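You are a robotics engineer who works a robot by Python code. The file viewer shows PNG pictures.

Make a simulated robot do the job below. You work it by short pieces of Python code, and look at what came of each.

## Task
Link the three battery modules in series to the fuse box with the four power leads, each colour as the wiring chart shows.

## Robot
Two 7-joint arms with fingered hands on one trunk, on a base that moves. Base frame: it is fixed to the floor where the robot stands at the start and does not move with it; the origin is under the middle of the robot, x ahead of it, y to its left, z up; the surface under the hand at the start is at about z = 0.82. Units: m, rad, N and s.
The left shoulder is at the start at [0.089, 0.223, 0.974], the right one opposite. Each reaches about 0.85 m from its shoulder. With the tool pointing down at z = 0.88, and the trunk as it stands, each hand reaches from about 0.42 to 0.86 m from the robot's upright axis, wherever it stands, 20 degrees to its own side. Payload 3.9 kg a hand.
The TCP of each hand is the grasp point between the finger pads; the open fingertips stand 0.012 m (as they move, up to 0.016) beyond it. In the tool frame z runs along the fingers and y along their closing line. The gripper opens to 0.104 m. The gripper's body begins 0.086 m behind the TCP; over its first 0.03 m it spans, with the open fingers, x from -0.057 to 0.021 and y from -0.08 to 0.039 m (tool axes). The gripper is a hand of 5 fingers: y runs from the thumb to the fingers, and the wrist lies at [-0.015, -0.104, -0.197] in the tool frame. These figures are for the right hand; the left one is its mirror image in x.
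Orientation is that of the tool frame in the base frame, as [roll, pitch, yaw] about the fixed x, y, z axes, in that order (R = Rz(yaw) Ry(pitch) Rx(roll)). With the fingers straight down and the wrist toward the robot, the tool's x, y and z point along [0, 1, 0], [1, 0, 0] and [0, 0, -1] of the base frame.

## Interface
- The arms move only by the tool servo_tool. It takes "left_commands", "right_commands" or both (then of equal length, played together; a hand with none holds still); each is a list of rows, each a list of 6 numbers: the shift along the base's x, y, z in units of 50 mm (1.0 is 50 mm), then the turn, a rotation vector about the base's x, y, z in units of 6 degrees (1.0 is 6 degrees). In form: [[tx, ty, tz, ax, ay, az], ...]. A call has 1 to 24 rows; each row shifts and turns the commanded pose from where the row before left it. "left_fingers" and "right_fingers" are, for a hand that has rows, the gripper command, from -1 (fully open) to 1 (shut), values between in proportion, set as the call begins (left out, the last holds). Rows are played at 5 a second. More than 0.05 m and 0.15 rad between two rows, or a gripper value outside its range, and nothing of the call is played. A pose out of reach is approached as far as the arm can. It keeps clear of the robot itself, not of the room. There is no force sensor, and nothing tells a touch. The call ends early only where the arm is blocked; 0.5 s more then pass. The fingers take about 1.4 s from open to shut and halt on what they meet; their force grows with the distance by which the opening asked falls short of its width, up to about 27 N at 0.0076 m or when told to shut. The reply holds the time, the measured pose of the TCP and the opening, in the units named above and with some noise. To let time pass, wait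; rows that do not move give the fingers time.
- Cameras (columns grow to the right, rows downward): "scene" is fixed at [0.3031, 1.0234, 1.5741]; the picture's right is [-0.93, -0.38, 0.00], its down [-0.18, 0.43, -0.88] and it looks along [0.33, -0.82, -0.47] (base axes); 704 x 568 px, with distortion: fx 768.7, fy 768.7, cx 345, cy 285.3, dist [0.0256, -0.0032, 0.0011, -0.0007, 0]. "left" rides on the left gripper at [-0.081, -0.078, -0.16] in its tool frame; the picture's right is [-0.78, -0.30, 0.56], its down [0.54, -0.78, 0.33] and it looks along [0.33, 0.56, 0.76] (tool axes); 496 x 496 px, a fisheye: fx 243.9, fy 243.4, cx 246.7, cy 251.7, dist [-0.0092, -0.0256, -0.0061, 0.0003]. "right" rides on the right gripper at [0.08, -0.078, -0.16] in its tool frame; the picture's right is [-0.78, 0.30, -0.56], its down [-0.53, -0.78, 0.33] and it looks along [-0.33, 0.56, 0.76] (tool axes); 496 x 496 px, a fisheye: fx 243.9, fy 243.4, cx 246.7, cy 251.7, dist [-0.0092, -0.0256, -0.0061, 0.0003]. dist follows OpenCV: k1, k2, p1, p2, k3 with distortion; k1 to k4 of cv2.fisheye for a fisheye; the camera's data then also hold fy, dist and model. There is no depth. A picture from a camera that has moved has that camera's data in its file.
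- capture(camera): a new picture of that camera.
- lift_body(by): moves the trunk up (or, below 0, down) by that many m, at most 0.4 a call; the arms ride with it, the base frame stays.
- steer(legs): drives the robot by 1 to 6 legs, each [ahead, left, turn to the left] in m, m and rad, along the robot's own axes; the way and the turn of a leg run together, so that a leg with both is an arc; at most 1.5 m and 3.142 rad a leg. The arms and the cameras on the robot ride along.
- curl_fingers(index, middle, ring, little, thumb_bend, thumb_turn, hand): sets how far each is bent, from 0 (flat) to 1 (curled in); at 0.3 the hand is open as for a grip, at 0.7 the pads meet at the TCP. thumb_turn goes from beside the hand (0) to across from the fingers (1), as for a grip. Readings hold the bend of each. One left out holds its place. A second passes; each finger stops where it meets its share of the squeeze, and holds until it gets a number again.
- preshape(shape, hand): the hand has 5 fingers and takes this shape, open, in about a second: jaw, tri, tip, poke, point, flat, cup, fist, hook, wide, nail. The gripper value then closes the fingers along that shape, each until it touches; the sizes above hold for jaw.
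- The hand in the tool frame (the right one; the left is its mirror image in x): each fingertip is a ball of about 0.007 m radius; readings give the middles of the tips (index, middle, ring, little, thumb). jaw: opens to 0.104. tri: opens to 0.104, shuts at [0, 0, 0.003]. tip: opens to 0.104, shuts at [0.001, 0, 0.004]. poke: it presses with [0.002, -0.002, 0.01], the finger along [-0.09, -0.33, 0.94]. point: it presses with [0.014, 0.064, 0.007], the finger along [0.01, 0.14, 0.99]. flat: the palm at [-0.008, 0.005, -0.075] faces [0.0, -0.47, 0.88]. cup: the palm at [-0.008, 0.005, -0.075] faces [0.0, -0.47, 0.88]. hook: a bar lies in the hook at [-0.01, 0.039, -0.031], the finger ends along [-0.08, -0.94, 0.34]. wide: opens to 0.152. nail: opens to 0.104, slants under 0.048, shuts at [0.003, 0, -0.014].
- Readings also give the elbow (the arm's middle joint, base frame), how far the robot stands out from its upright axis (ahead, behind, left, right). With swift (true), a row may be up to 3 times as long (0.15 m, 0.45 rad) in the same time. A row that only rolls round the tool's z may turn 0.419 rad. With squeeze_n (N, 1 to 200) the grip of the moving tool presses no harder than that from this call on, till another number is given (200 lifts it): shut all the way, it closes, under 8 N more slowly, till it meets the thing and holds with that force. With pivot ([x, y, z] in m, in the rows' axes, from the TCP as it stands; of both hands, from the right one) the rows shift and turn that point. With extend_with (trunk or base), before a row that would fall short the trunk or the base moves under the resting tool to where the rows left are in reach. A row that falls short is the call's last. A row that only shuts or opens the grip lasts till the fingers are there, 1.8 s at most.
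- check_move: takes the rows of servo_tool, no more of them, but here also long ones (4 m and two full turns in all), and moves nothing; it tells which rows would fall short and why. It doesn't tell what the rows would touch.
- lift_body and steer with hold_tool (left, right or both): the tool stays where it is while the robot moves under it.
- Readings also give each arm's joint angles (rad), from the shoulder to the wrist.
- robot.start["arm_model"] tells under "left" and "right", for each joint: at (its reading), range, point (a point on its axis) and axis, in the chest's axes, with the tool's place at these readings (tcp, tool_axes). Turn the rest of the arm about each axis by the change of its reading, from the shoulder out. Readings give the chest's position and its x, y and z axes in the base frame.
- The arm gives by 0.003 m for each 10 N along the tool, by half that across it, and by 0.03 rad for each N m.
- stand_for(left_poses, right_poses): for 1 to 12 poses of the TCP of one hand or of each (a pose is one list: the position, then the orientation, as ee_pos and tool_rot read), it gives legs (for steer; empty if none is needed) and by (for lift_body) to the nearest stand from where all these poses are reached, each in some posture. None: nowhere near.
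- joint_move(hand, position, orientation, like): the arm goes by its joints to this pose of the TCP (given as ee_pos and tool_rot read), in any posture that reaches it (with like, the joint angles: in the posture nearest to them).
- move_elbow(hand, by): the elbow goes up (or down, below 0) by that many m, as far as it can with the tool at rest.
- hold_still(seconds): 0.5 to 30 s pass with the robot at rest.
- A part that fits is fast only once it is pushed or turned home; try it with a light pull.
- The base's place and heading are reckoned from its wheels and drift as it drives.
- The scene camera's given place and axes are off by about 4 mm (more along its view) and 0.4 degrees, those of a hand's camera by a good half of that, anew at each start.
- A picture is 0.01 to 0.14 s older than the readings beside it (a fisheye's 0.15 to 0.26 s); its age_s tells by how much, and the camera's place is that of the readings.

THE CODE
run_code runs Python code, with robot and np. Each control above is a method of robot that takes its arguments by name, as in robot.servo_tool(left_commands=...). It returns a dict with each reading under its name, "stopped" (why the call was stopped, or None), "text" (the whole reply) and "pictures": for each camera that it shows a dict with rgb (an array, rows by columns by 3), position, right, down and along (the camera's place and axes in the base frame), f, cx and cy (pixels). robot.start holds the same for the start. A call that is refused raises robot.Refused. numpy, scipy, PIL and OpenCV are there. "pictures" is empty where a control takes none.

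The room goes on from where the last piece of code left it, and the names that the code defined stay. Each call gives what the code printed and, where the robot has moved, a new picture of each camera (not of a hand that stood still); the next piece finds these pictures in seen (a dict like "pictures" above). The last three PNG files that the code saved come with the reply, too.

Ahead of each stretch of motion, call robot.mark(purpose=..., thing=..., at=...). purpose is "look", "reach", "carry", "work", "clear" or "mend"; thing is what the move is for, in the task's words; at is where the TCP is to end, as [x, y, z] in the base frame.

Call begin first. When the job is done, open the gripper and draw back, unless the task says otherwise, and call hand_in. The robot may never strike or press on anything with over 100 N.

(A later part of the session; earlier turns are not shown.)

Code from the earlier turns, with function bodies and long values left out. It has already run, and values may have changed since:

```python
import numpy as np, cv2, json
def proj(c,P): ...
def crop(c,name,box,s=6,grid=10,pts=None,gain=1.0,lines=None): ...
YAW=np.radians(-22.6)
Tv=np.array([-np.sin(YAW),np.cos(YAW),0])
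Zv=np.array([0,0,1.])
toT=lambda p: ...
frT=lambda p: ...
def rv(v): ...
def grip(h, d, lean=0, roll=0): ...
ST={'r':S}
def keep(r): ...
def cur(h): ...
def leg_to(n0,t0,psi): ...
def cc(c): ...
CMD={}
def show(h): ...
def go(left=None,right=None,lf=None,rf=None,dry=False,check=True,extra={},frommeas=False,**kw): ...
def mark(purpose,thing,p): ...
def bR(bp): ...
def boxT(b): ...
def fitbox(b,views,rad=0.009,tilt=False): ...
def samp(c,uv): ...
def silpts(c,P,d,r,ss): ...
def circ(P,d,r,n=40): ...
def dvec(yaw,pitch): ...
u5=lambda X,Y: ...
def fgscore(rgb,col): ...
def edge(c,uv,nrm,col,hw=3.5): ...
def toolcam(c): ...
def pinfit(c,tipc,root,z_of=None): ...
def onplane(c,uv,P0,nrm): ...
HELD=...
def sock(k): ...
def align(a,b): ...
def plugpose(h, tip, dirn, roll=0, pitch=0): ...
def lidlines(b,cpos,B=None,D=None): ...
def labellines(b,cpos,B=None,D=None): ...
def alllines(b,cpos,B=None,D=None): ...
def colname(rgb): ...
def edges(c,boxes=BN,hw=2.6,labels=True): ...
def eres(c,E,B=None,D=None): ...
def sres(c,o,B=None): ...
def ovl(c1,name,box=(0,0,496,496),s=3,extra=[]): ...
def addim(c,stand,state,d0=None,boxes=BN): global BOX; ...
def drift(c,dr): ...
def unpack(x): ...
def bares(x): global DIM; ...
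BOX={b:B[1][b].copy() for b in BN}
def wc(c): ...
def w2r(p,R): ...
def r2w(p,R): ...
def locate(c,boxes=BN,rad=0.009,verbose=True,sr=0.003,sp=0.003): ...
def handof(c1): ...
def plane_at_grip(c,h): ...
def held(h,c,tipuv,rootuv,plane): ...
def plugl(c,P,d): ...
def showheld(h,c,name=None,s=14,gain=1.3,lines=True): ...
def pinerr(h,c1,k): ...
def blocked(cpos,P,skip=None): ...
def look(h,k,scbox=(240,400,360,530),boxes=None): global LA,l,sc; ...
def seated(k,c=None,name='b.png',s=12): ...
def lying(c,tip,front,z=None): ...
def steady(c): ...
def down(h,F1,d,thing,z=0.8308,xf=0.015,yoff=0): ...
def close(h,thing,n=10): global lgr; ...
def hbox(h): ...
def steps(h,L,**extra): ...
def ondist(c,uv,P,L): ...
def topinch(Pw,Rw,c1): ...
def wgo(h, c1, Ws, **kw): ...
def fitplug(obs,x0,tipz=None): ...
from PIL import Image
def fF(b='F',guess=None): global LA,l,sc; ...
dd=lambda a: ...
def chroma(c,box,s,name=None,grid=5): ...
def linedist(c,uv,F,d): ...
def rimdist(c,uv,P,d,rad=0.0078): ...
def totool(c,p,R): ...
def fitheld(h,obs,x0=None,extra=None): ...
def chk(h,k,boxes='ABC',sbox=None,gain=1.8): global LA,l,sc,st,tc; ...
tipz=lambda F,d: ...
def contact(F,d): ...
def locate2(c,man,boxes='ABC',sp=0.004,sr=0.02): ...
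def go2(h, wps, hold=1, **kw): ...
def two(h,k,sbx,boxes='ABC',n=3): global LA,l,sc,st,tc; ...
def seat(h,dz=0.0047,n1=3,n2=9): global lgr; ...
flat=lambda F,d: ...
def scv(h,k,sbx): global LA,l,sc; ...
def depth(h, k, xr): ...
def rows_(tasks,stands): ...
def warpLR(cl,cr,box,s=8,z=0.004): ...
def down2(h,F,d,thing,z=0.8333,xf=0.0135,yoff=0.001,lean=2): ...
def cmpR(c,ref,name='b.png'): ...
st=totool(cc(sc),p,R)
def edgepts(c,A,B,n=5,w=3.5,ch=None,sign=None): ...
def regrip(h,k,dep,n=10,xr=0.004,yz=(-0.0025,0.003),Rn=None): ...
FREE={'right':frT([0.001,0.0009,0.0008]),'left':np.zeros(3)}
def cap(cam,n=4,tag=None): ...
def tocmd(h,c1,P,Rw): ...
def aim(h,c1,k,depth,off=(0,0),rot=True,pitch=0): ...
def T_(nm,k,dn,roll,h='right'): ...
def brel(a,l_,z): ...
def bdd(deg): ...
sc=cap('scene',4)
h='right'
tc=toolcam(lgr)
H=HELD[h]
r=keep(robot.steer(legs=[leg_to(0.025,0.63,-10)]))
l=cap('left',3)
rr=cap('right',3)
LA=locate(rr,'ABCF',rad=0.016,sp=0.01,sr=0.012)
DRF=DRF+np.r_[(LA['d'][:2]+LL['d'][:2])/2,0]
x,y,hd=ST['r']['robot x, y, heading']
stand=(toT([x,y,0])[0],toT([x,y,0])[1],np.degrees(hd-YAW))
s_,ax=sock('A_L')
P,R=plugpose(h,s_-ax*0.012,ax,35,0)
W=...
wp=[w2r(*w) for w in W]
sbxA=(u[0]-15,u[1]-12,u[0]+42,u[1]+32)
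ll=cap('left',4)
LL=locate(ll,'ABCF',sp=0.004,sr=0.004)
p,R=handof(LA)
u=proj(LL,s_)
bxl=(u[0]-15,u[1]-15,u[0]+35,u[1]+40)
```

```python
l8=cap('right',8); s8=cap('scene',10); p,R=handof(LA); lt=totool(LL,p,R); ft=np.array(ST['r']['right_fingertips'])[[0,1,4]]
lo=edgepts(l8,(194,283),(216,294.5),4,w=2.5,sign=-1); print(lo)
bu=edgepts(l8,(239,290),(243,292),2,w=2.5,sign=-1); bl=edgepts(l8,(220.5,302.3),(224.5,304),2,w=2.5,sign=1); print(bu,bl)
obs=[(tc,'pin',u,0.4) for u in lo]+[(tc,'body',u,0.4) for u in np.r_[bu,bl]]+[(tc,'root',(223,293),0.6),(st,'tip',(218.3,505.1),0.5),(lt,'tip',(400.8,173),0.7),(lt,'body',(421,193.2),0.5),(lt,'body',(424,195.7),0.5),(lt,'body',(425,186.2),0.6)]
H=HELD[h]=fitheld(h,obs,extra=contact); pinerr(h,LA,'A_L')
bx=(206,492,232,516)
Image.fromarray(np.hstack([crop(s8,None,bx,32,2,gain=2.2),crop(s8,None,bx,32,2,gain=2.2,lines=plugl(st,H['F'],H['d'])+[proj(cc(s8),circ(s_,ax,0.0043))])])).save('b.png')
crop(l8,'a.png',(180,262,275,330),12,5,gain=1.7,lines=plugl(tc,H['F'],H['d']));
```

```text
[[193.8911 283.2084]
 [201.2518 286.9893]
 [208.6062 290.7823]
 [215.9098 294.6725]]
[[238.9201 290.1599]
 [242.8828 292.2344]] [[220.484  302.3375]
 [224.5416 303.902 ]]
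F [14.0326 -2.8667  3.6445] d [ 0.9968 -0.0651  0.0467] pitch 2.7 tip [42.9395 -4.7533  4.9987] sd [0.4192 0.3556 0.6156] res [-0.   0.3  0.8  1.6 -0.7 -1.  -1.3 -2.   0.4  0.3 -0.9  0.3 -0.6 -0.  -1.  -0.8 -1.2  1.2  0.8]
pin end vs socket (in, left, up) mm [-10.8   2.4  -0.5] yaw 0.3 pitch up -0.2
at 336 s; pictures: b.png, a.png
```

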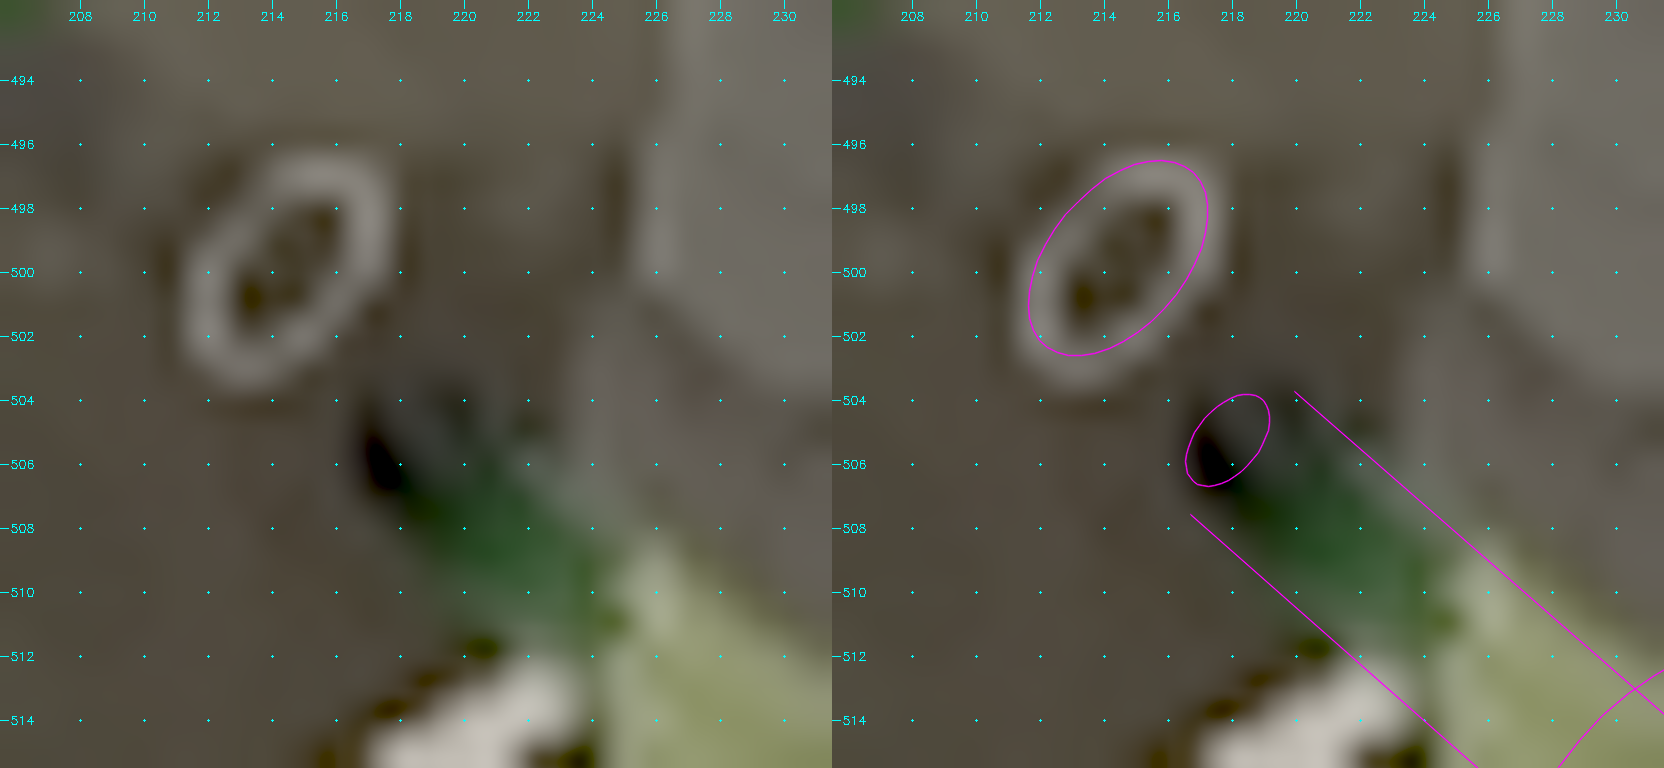

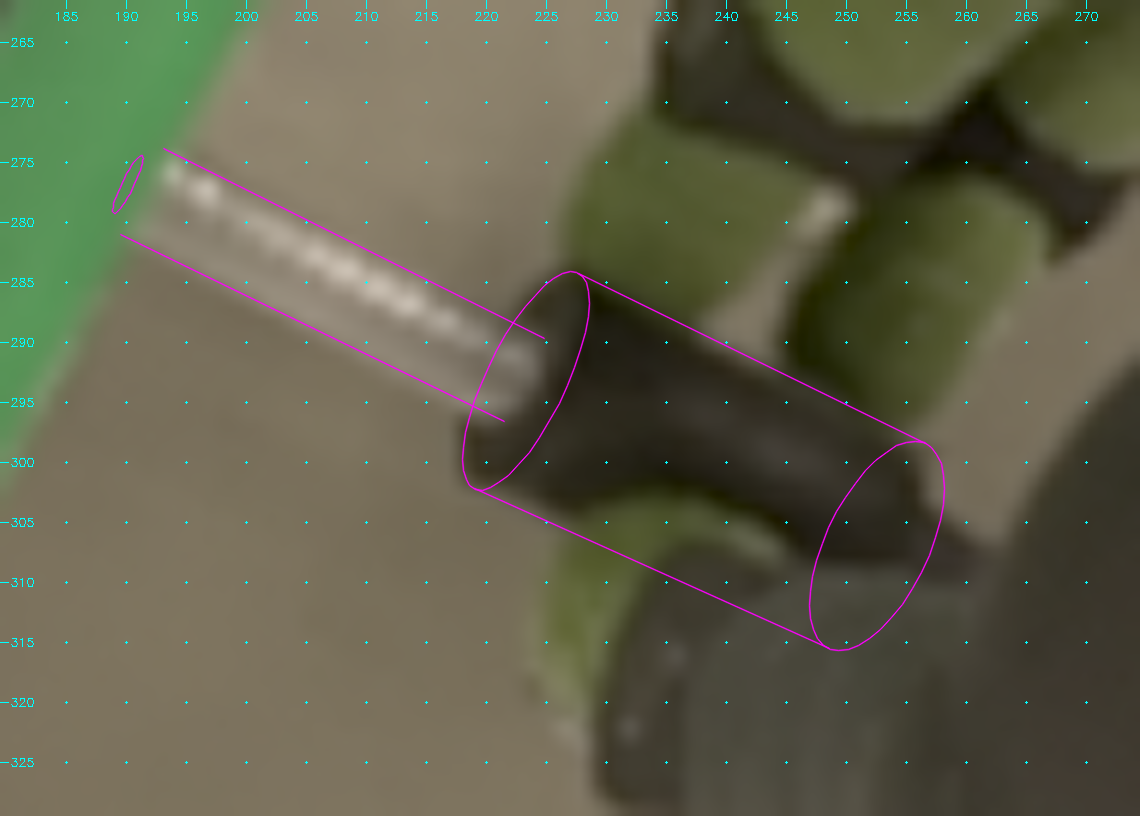

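```python
P,Rw=aim(h,LA,'A_L',-0.0025,off=(0.0002,-0.0002),rot=False); go2(h,[(P,Rw)],hold=3,v=0.004)
two('right','A_L',None,'ABCF',n=5); s8=cap('scene',8)
Image.fromarray(np.hstack([crop(s8,None,bx,32,2,gain=2.2),crop(s8,None,bx,32,2,gain=2.2,lines=plugl(st,H['F'],H['d'])+[proj(cc(s8),circ(s_,ax,0.0043))])])).save('b.png')
```

```text
t=338.9 right T=[0.4673 0.6398 0.8745] w=0.01 q=[1.1, -0.01, -1.426, 1.36, 1.066, -1.639, 2.848] elb=[0.3178 0.3358 1.0981] err_mm=[-1.1 -2.  -1.2] err_deg=[-0.13 -0.09 -0.17]
[[0.0088, 0.0114, 0.0049], [-0.0088, 0.0113, 0.004], [-0.0256, -0.0048, -0.0651], [-0.037, -0.0058, -0.0714], [0.0004, -0.0142, 0.0037]]
right 3 screws 27 edge pts; shift [-1.   3.4 -1.1] turn [-0.13 -0.11 -0.16] res 0.25 0.17
pin end vs socket (in, left, up) mm [-4.5 -1.   0.4] yaw 0.3 pitch up -0.3
at 339 s; pictures: scene, right, a.png, b.png
```

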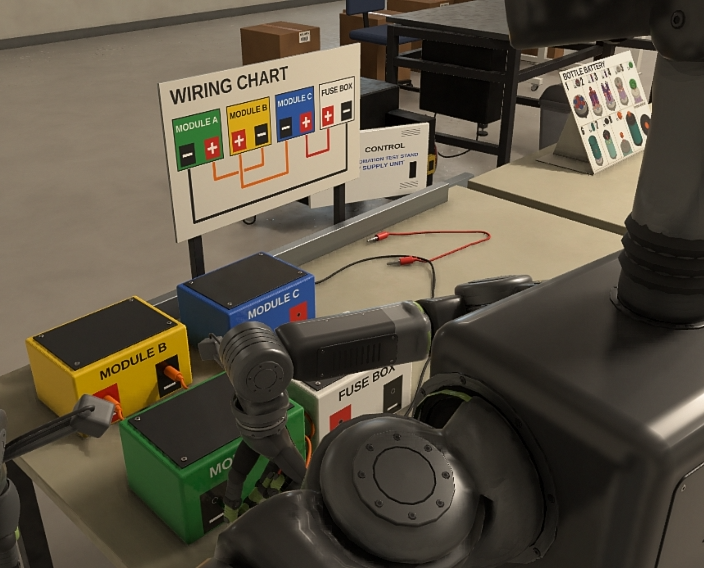

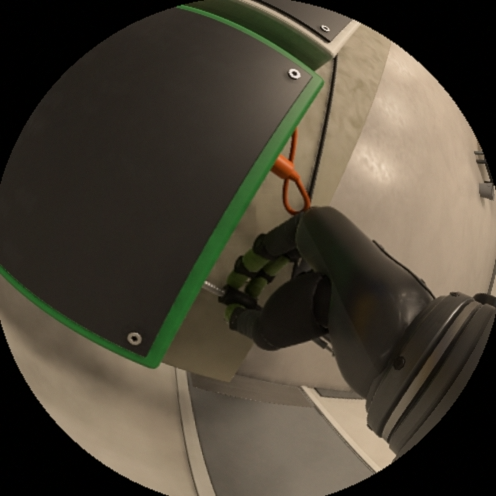

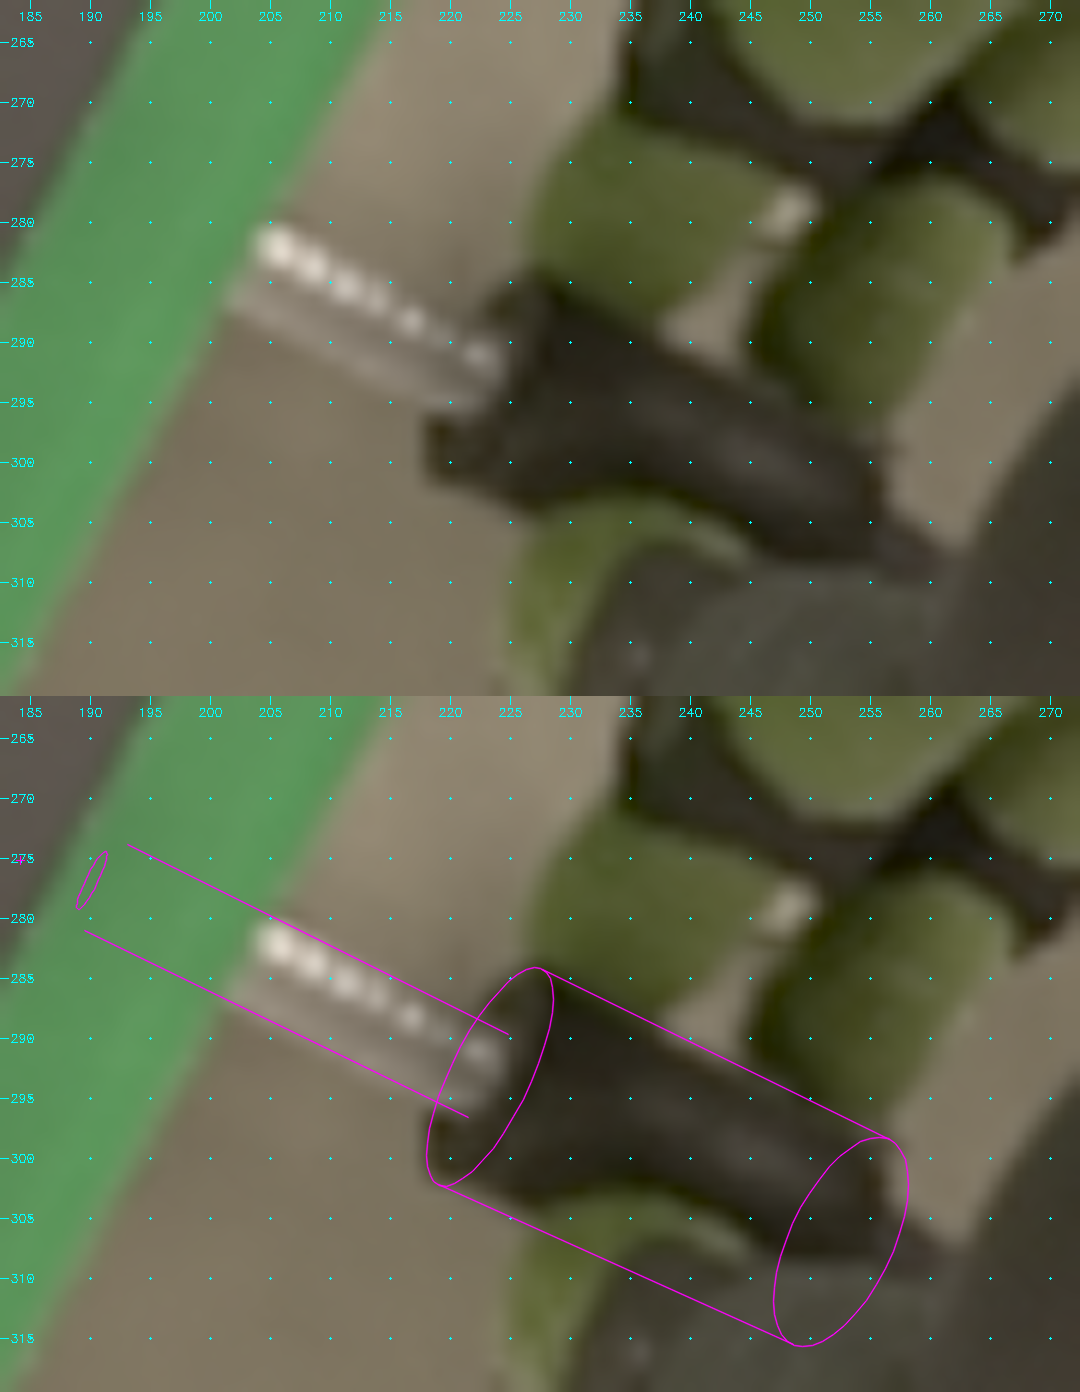

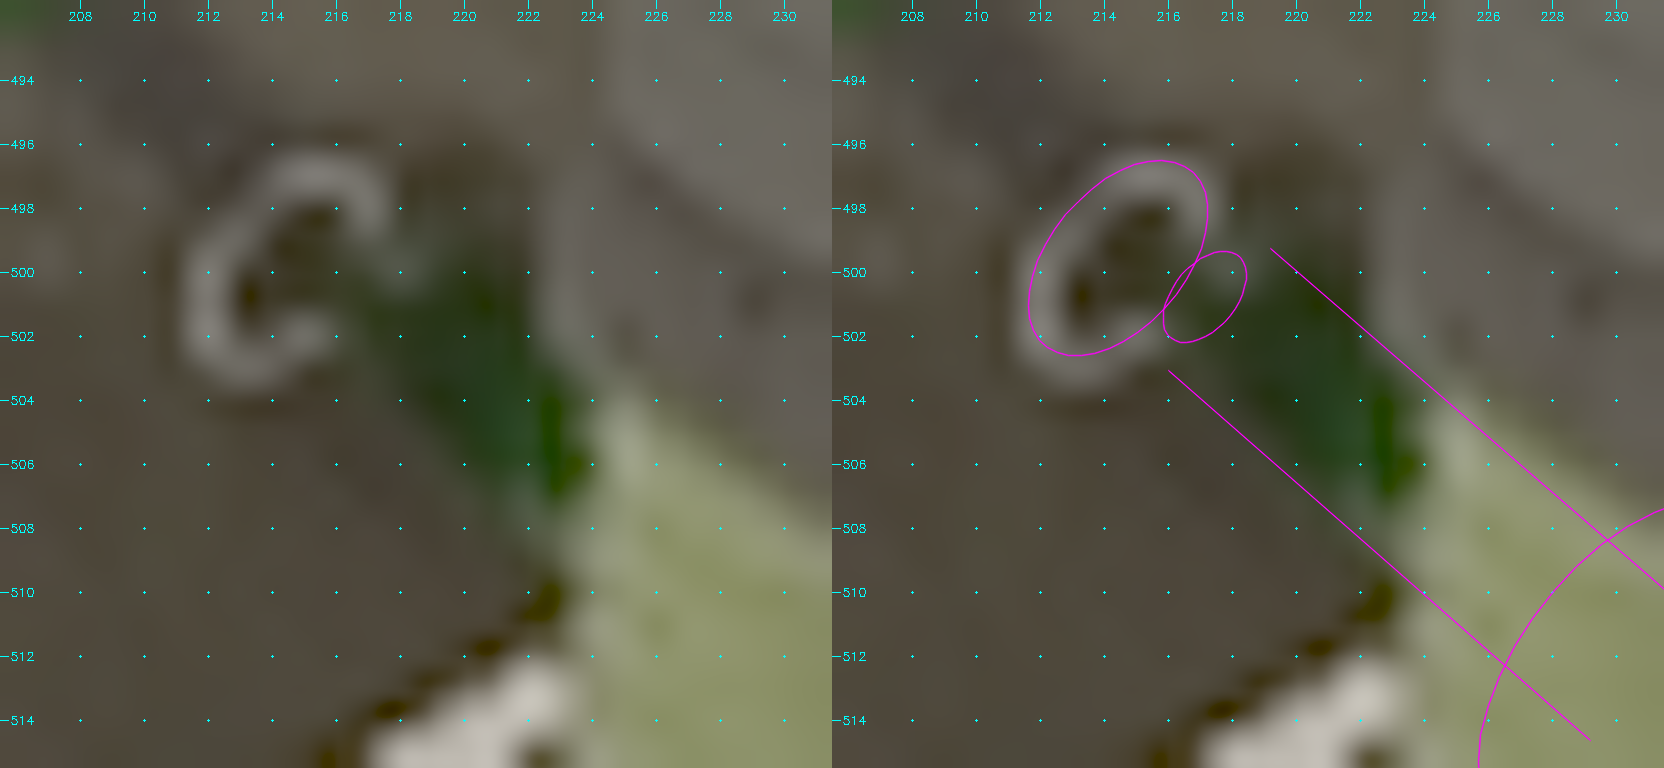

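```python
a_=rv(-Zv*DRF[2])@ax; Rb=bR(BOX['A']); mark('work','black lead plug into A-',CMD[h][0]+a_*0.034)
steps(h,[Rb@np.array([0.0012,0.0006,-0.0004])]*2+[a_*0]*2)
l=cap(h,5); LA=locate(l,'ABCF',sp=0.003,sr=0.004); e,_=pinerr(h,LA,'A_L'); s8=cap('scene',8); p,R=handof(LA); st=totool(cc(s8),p,R)
im1=np.hstack([crop(s8,None,bx,28,2,gain=2.2),crop(s8,None,bx,28,2,gain=2.2,lines=plugl(st,H['F'],H['d'])+[proj(cc(s8),circ(s_,ax,0.0043))])]); Image.fromarray(im1).save('b.png')
FREE[h]=CMD[h][0]-cur(h)[0]
if abs(e[1]-0.0002)<0.0007 and abs(e[2]+0.0003)<0.0008:
    steps(h,[a_*(0.005-e[0])/4]*4+[a_*0]*3); two('right','A_L',None,'ABCF',n=4); s8=cap('scene',6)
    Image.fromarray(np.vstack([im1,np.hstack([crop(s8,None,bx,28,2,gain=2.2),crop(s8,None,bx,28,2,gain=2.2,lines=plugl(st,H['F'],H['d'])+[proj(cc(s8),circ(s_,ax,0.0043))])])])).save('b.png')
```

```text
t=339.9 right T=[0.4711 0.6415 0.8742] w=0.01 q=[1.101, -0.019, -1.424, 1.342, 1.066, -1.634, 2.84] elb=[0.3218 0.343  1.0963] err_mm=[ 0.3 -1.4 -0.7] err_deg=[ 0.03 -0.17 -0.23]
right 3 screws 25 edge pts; shift [-1.   3.2 -2.2] turn [-0.02 -0.1  -0.2 ] res 0.18 0.14
pin end vs socket (in, left, up) mm [-1.6  0.4 -0.6] yaw 0.3 pitch up -0.1
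t=341.4 right T=[0.4776 0.6421 0.8756] w=0.0088 q=[1.126, -0.03, -1.449, 1.304, 1.094, -1.607, 2.827] elb=[0.3245 0.3426 1.1031] err_mm=[ 0.2 -0.7  0.7] err_deg=[-0.13 -0.09 -0.29]
[[0.0089, 0.0114, 0.0042], [-0.0088, 0.0113, 0.004], [-0.0256, -0.0048, -0.0651], [-0.037, -0.0058, -0.0714], [0.0008, -0.0144, 0.0026]]
right 3 screws 27 edge pts; shift [-1.2  3.  -0.6] turn [-0.03 -0.09 -0.13] res 0.17 0.16
pin end vs socket (in, left, up) mm [ 5.5  1.1 -0.1] yaw 0.3 pitch up -0.2
at 341 s; pictures: scene, right, a.png, b.png
```

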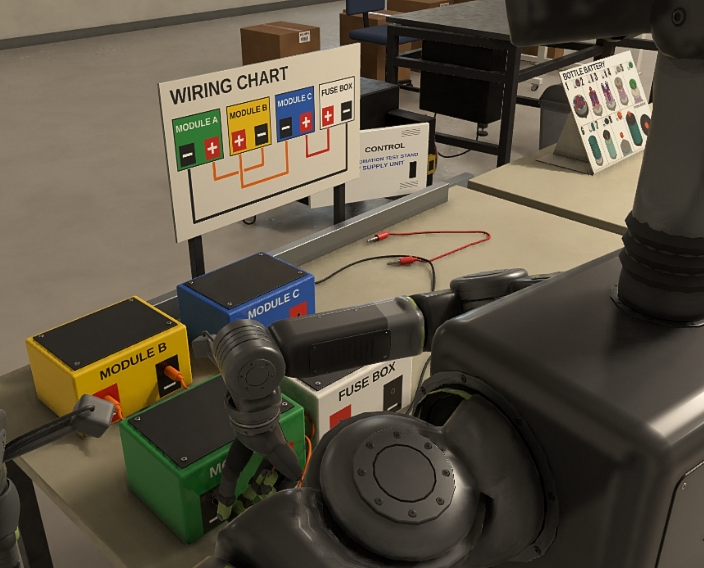

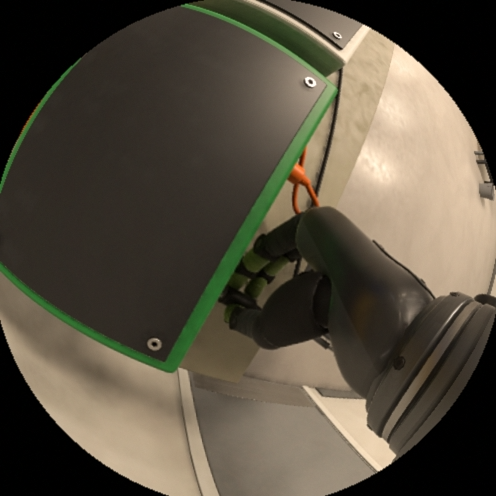

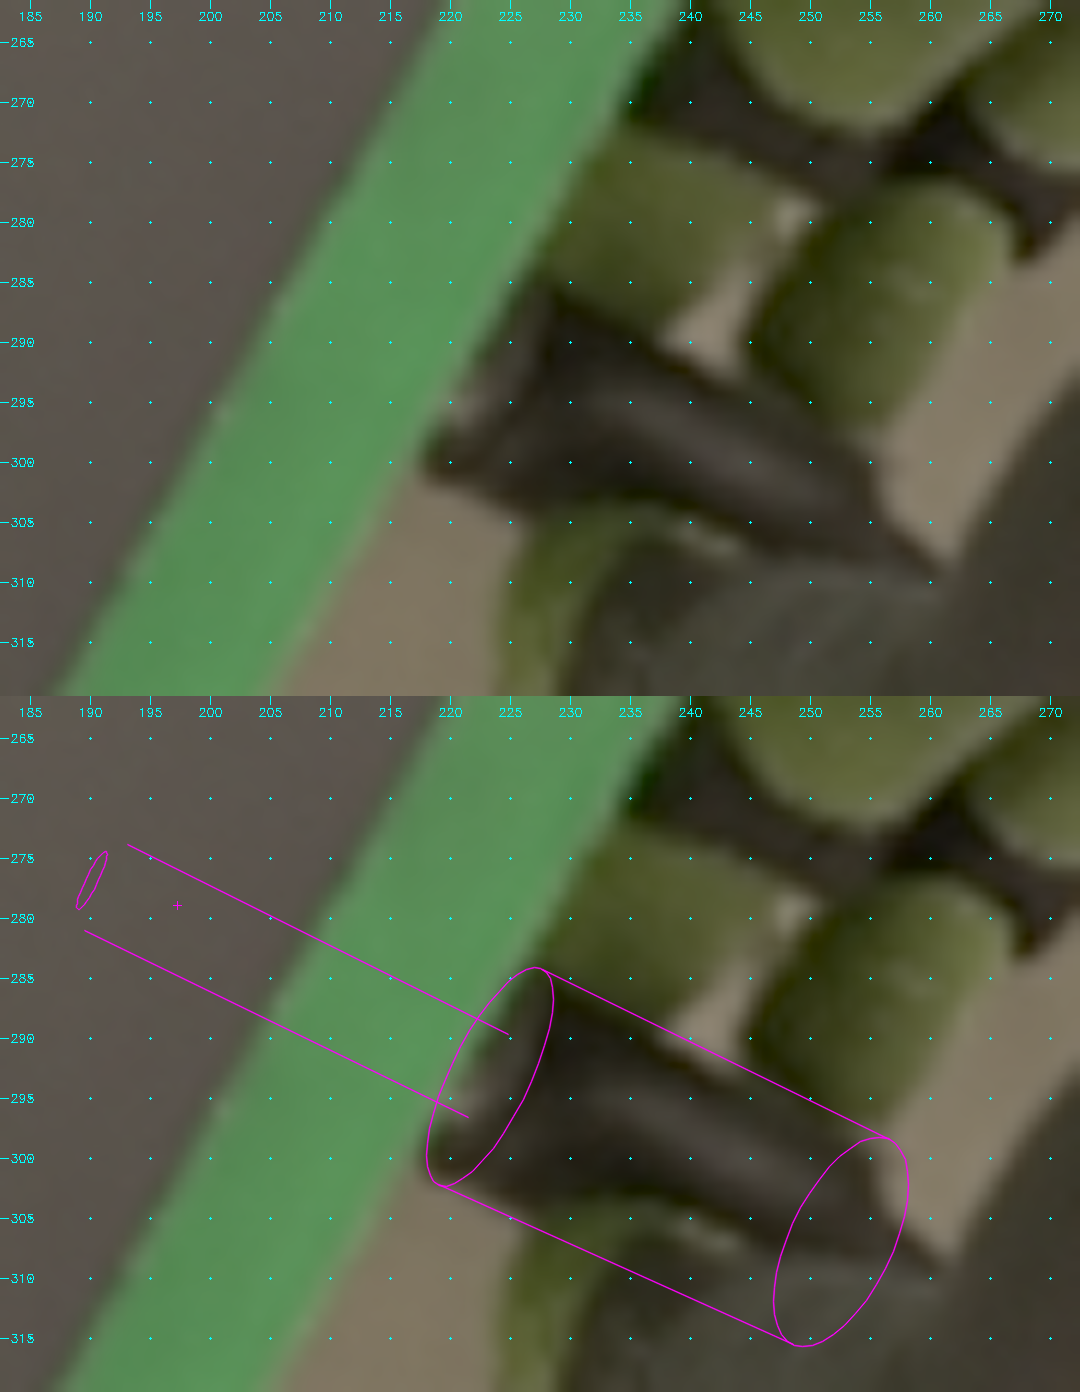

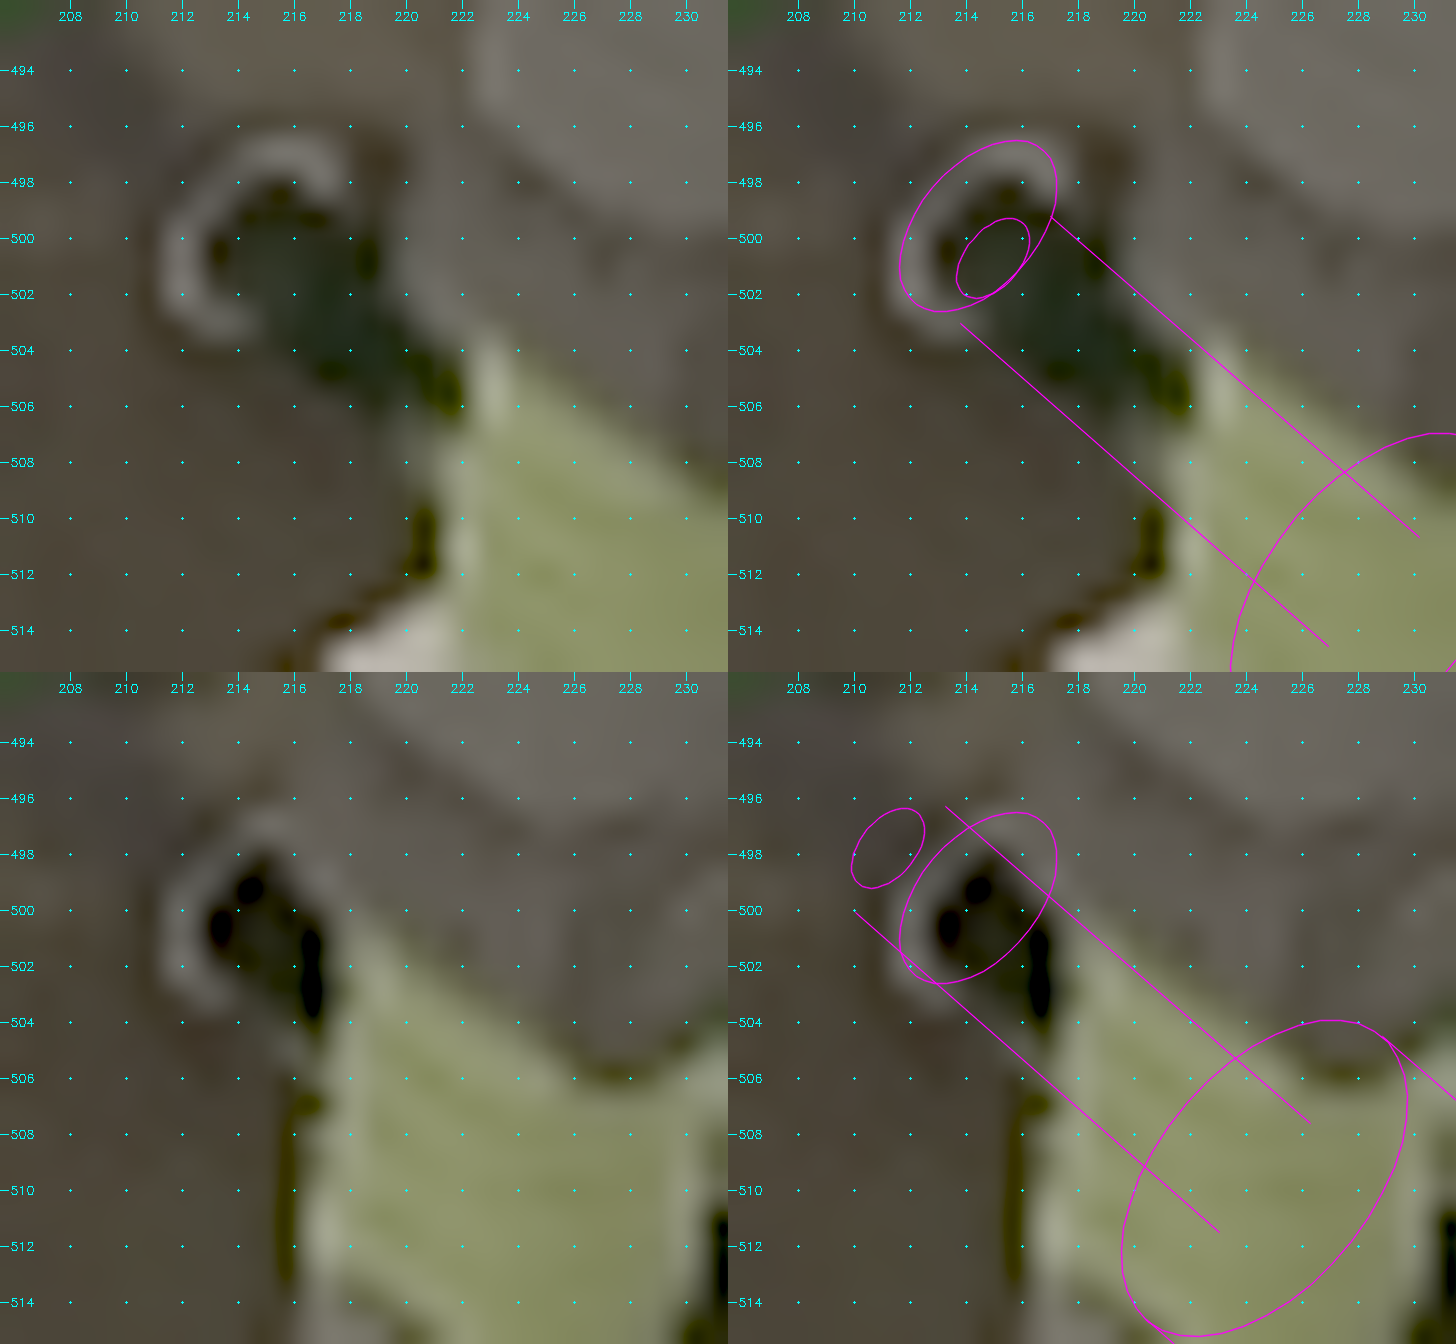

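```python
steps(h,[a_*0.002-Tv*0.0001]*7+[a_*0]*3,squeeze_n=13)
two('right','A_L',None,'ABCF',n=4)
ll=cap('left',4); LL=locate(ll,'ABCF',sp=0.004,sr=0.004); p,R=handof(LA); u=proj(LL,s_); bxl=(u[0]-15,u[1]-15,u[0]+35,u[1]+40)
Image.fromarray(np.hstack([crop(ll,None,bxl,16,5,gain=1.8),crop(ll,None,bxl,16,5,gain=1.8,lines=plugl(LL,p+R@H['F'],R@H['d']),pts=[u])])).save('c.png')
```

```text
t=343.5 right T=[0.4893 0.6405 0.875 ] w=0.0089 q=[1.134, -0.045, -1.44, 1.246, 1.1, -1.599, 2.784] elb=[0.3237 0.3489 1.1063] err_mm=[-2.1 -1.1  0.1] err_deg=[-0.11  0.08 -0.12]
[[0.0091, 0.0099, 0.0041], [-0.0075, 0.0116, 0.0043], [-0.0256, -0.0048, -0.0651], [-0.037, -0.0058, -0.0714], [0.0002, -0.0131, 0.0028]]
right 3 screws 32 edge pts; shift [-0.9  2.9 -0.8] turn [ 0.11 -0.19 -0.08] res 0.23 0.12
pin end vs socket (in, left, up) mm [16.3  0.9  0.5] yaw 0.4 pitch up -0.4
left 7 screws 55 edge pts; shift [ 1.4  0.9 -1.8] turn [ 0.04 -0.03 -0.17] res 1.18 0.08
at 344 s; pictures: scene, right, a.png, c.png
```

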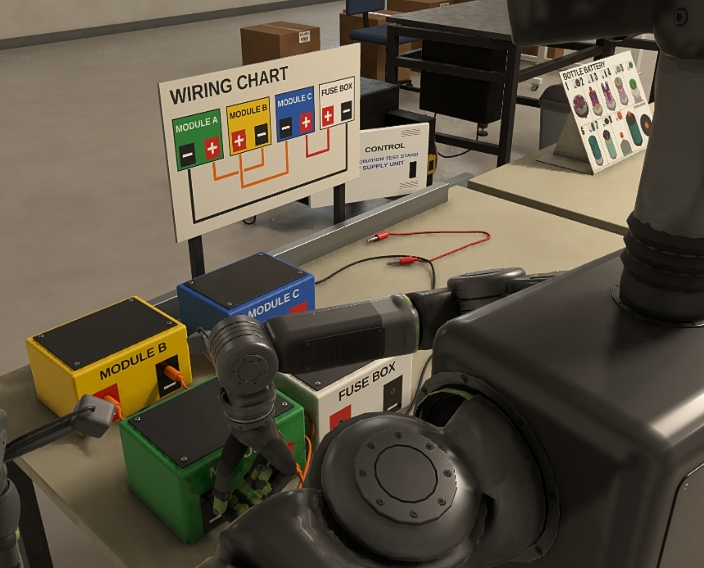

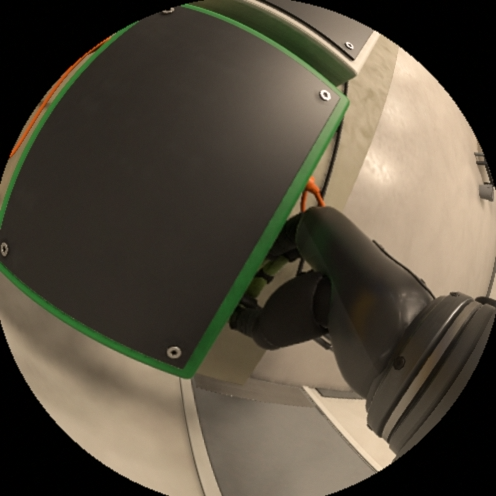

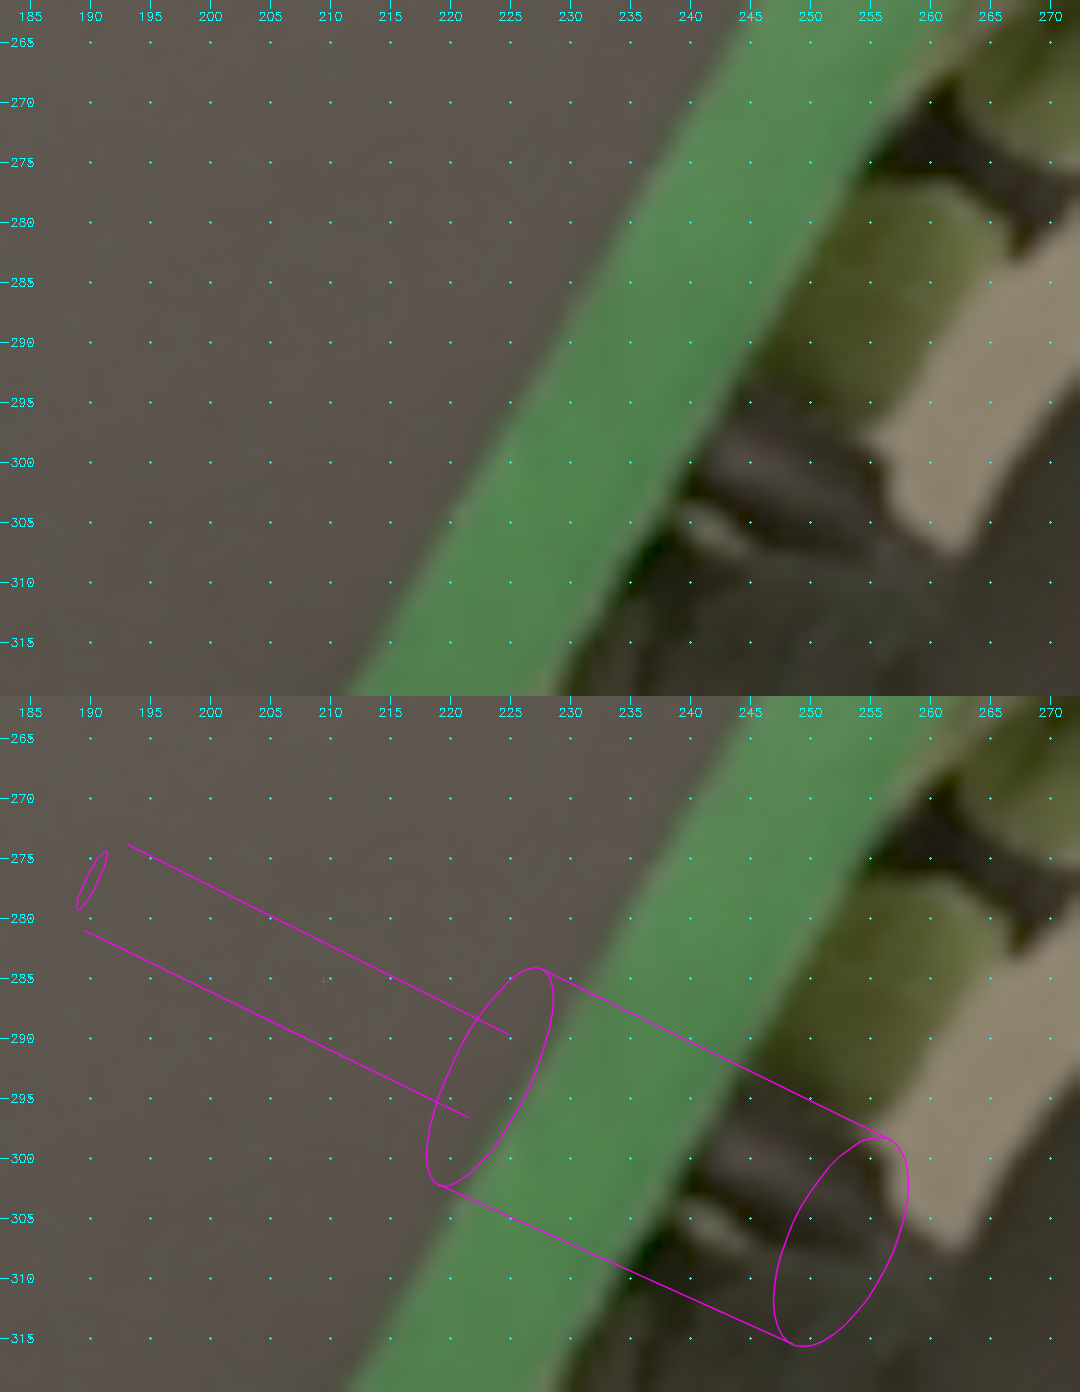

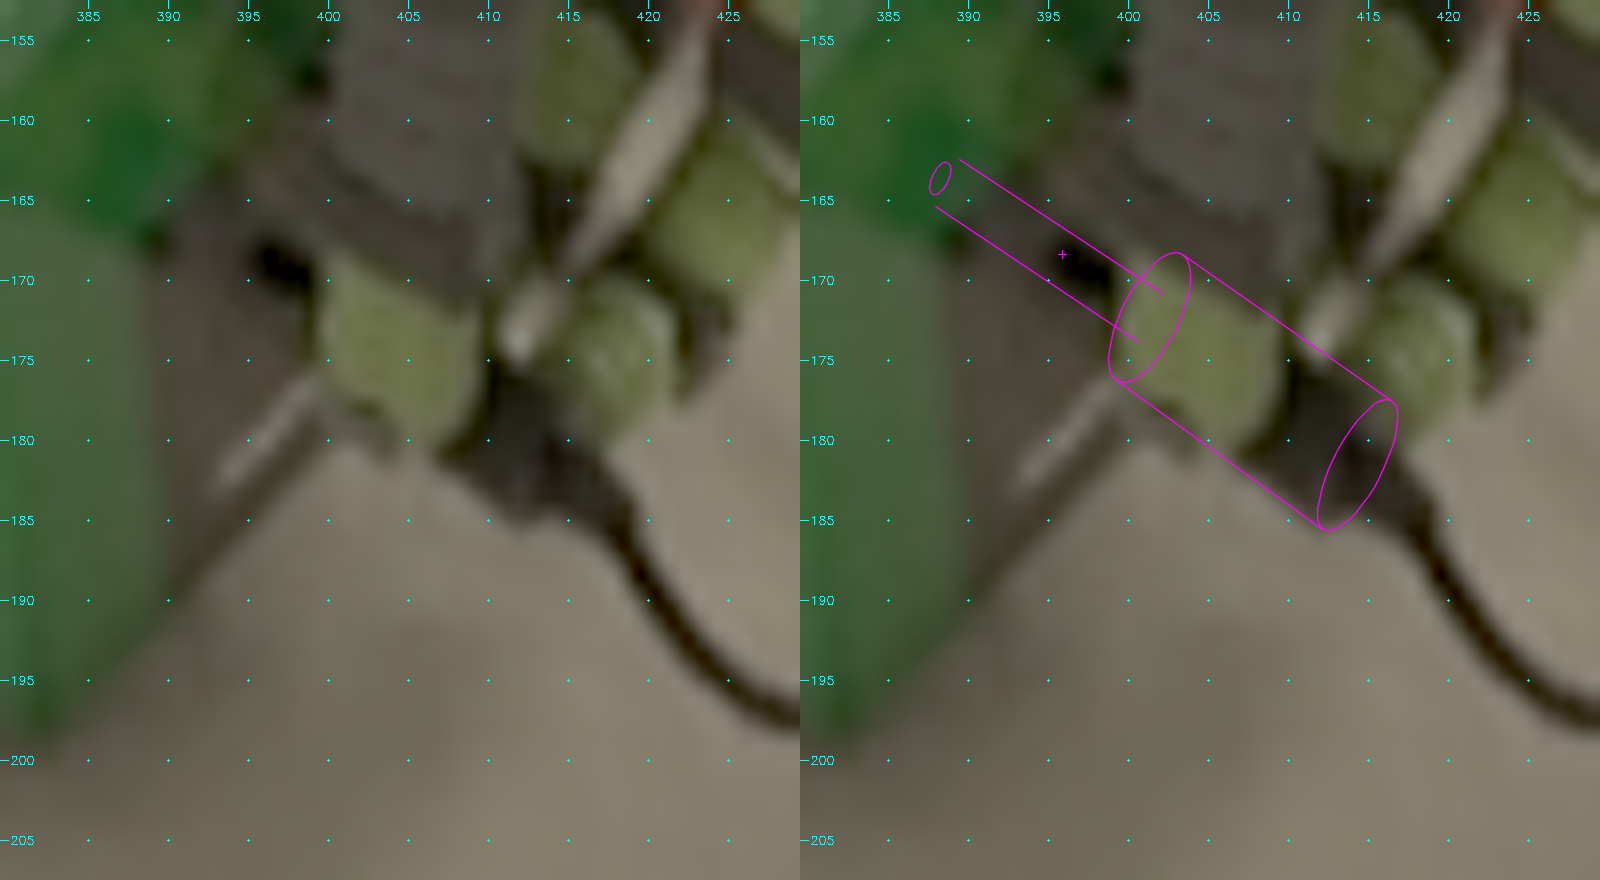

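```python
regrip(h,'A_L',0.0167,yz=(-0.0025,0.003))
two(h,'A_L',None,'ABCF',n=3); depth(h,'A_L',0.004)
if ST['r']['right_fingertips'][1][1]<0.0105:
    steps(h,[a_*0.0018]*10+[a_*0]*2)
    l=cap(h,3); LA=locate(l,'ABCF',sp=0.003,sr=0.004); depth(h,'A_L',0.004); print(ST['r']['right_fingertips'])
    ll=cap('left',4); LL=locate(ll,'ABCF',sp=0.004,sr=0.004); seated('A_L',LL,s=14) if False else Image.fromarray(np.hstack([crop(ll,None,bxl,16,5,gain=1.8),crop(ll,None,bxl,16,5,gain=1.8,lines=plugl(LL,s_,ax)[:2]+plugl(LL,s_,ax)[4:6])])).save('c.png')
```

```text
lag [ 2.4315 -0.2805 -0.8   ] move [-12.0775  -0.7802  -0.274 ]
t=346.0 right T=[0.4798 0.6415 0.8743] w=0.0299 q=[1.141, -0.024, -1.466, 1.304, 1.115, -1.593, 2.829] elb=[0.3258 0.3444 1.1108] err_mm=[ 0.5  0.6 -0.3] err_deg=[ 0.05 -0.05 -0.23]
t=348.1 right T=[0.4797 0.6412 0.8746] w=0.0066 q=[1.141, -0.024, -1.466, 1.304, 1.115, -1.595, 2.829] elb=[0.3258 0.3444 1.1108] err_mm=[ 0.4  0.3 -0. ] err_deg=[-0.13 -0.09 -0.17]
[[0.0083, 0.0106, 0.004], [-0.0091, 0.009, 0.0042], [-0.0252, -0.0069, -0.0616], [-0.0364, -0.0082, -0.0684], [0.0, -0.0138, 0.0038]]
right 3 screws 25 edge pts; shift [-2.2  1.8 -0.3] turn [ 0.06 -0.1  -0.15] res 0.19 0.13
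pin end vs socket (in, left, up) mm [ 6.9 -0.6  0.6] yaw 0.3 pitch up -0.2
TCP [0.4873 0.6486 0.8737] depth mm 16.6
t=350.6 right T=[0.4921 0.6401 0.8766] w=0.006 q=[1.15, -0.049, -1.454, 1.227, 1.124, -1.588, 2.773] elb=[0.328  0.3506 1.113 ] err_mm=[-5.2 -0.3  2. ] err_deg=[-0.03  0.3  -0.06]
right 3 screws 35 edge pts; shift [-2.   2.6 -1.1] turn [ 0.05 -0.07 -0.2 ] res 0.22 0.12
TCP [0.4992 0.6483 0.8738] depth mm 28.5
[[0.008, 0.0102, 0.0035], [-0.0091, 0.008, 0.0038], [-0.0253, -0.0053, -0.0661], [-0.037, -0.0053, -0.0712], [-0.0005, -0.0135, 0.0034]]
left 6 screws 58 edge pts; shift [-0.6  1.8 -0.3] turn [ 0.05 -0.06 -0.13] res 0.3 0.1
at 351 s; pictures: scene, right, a.png, c.png
```

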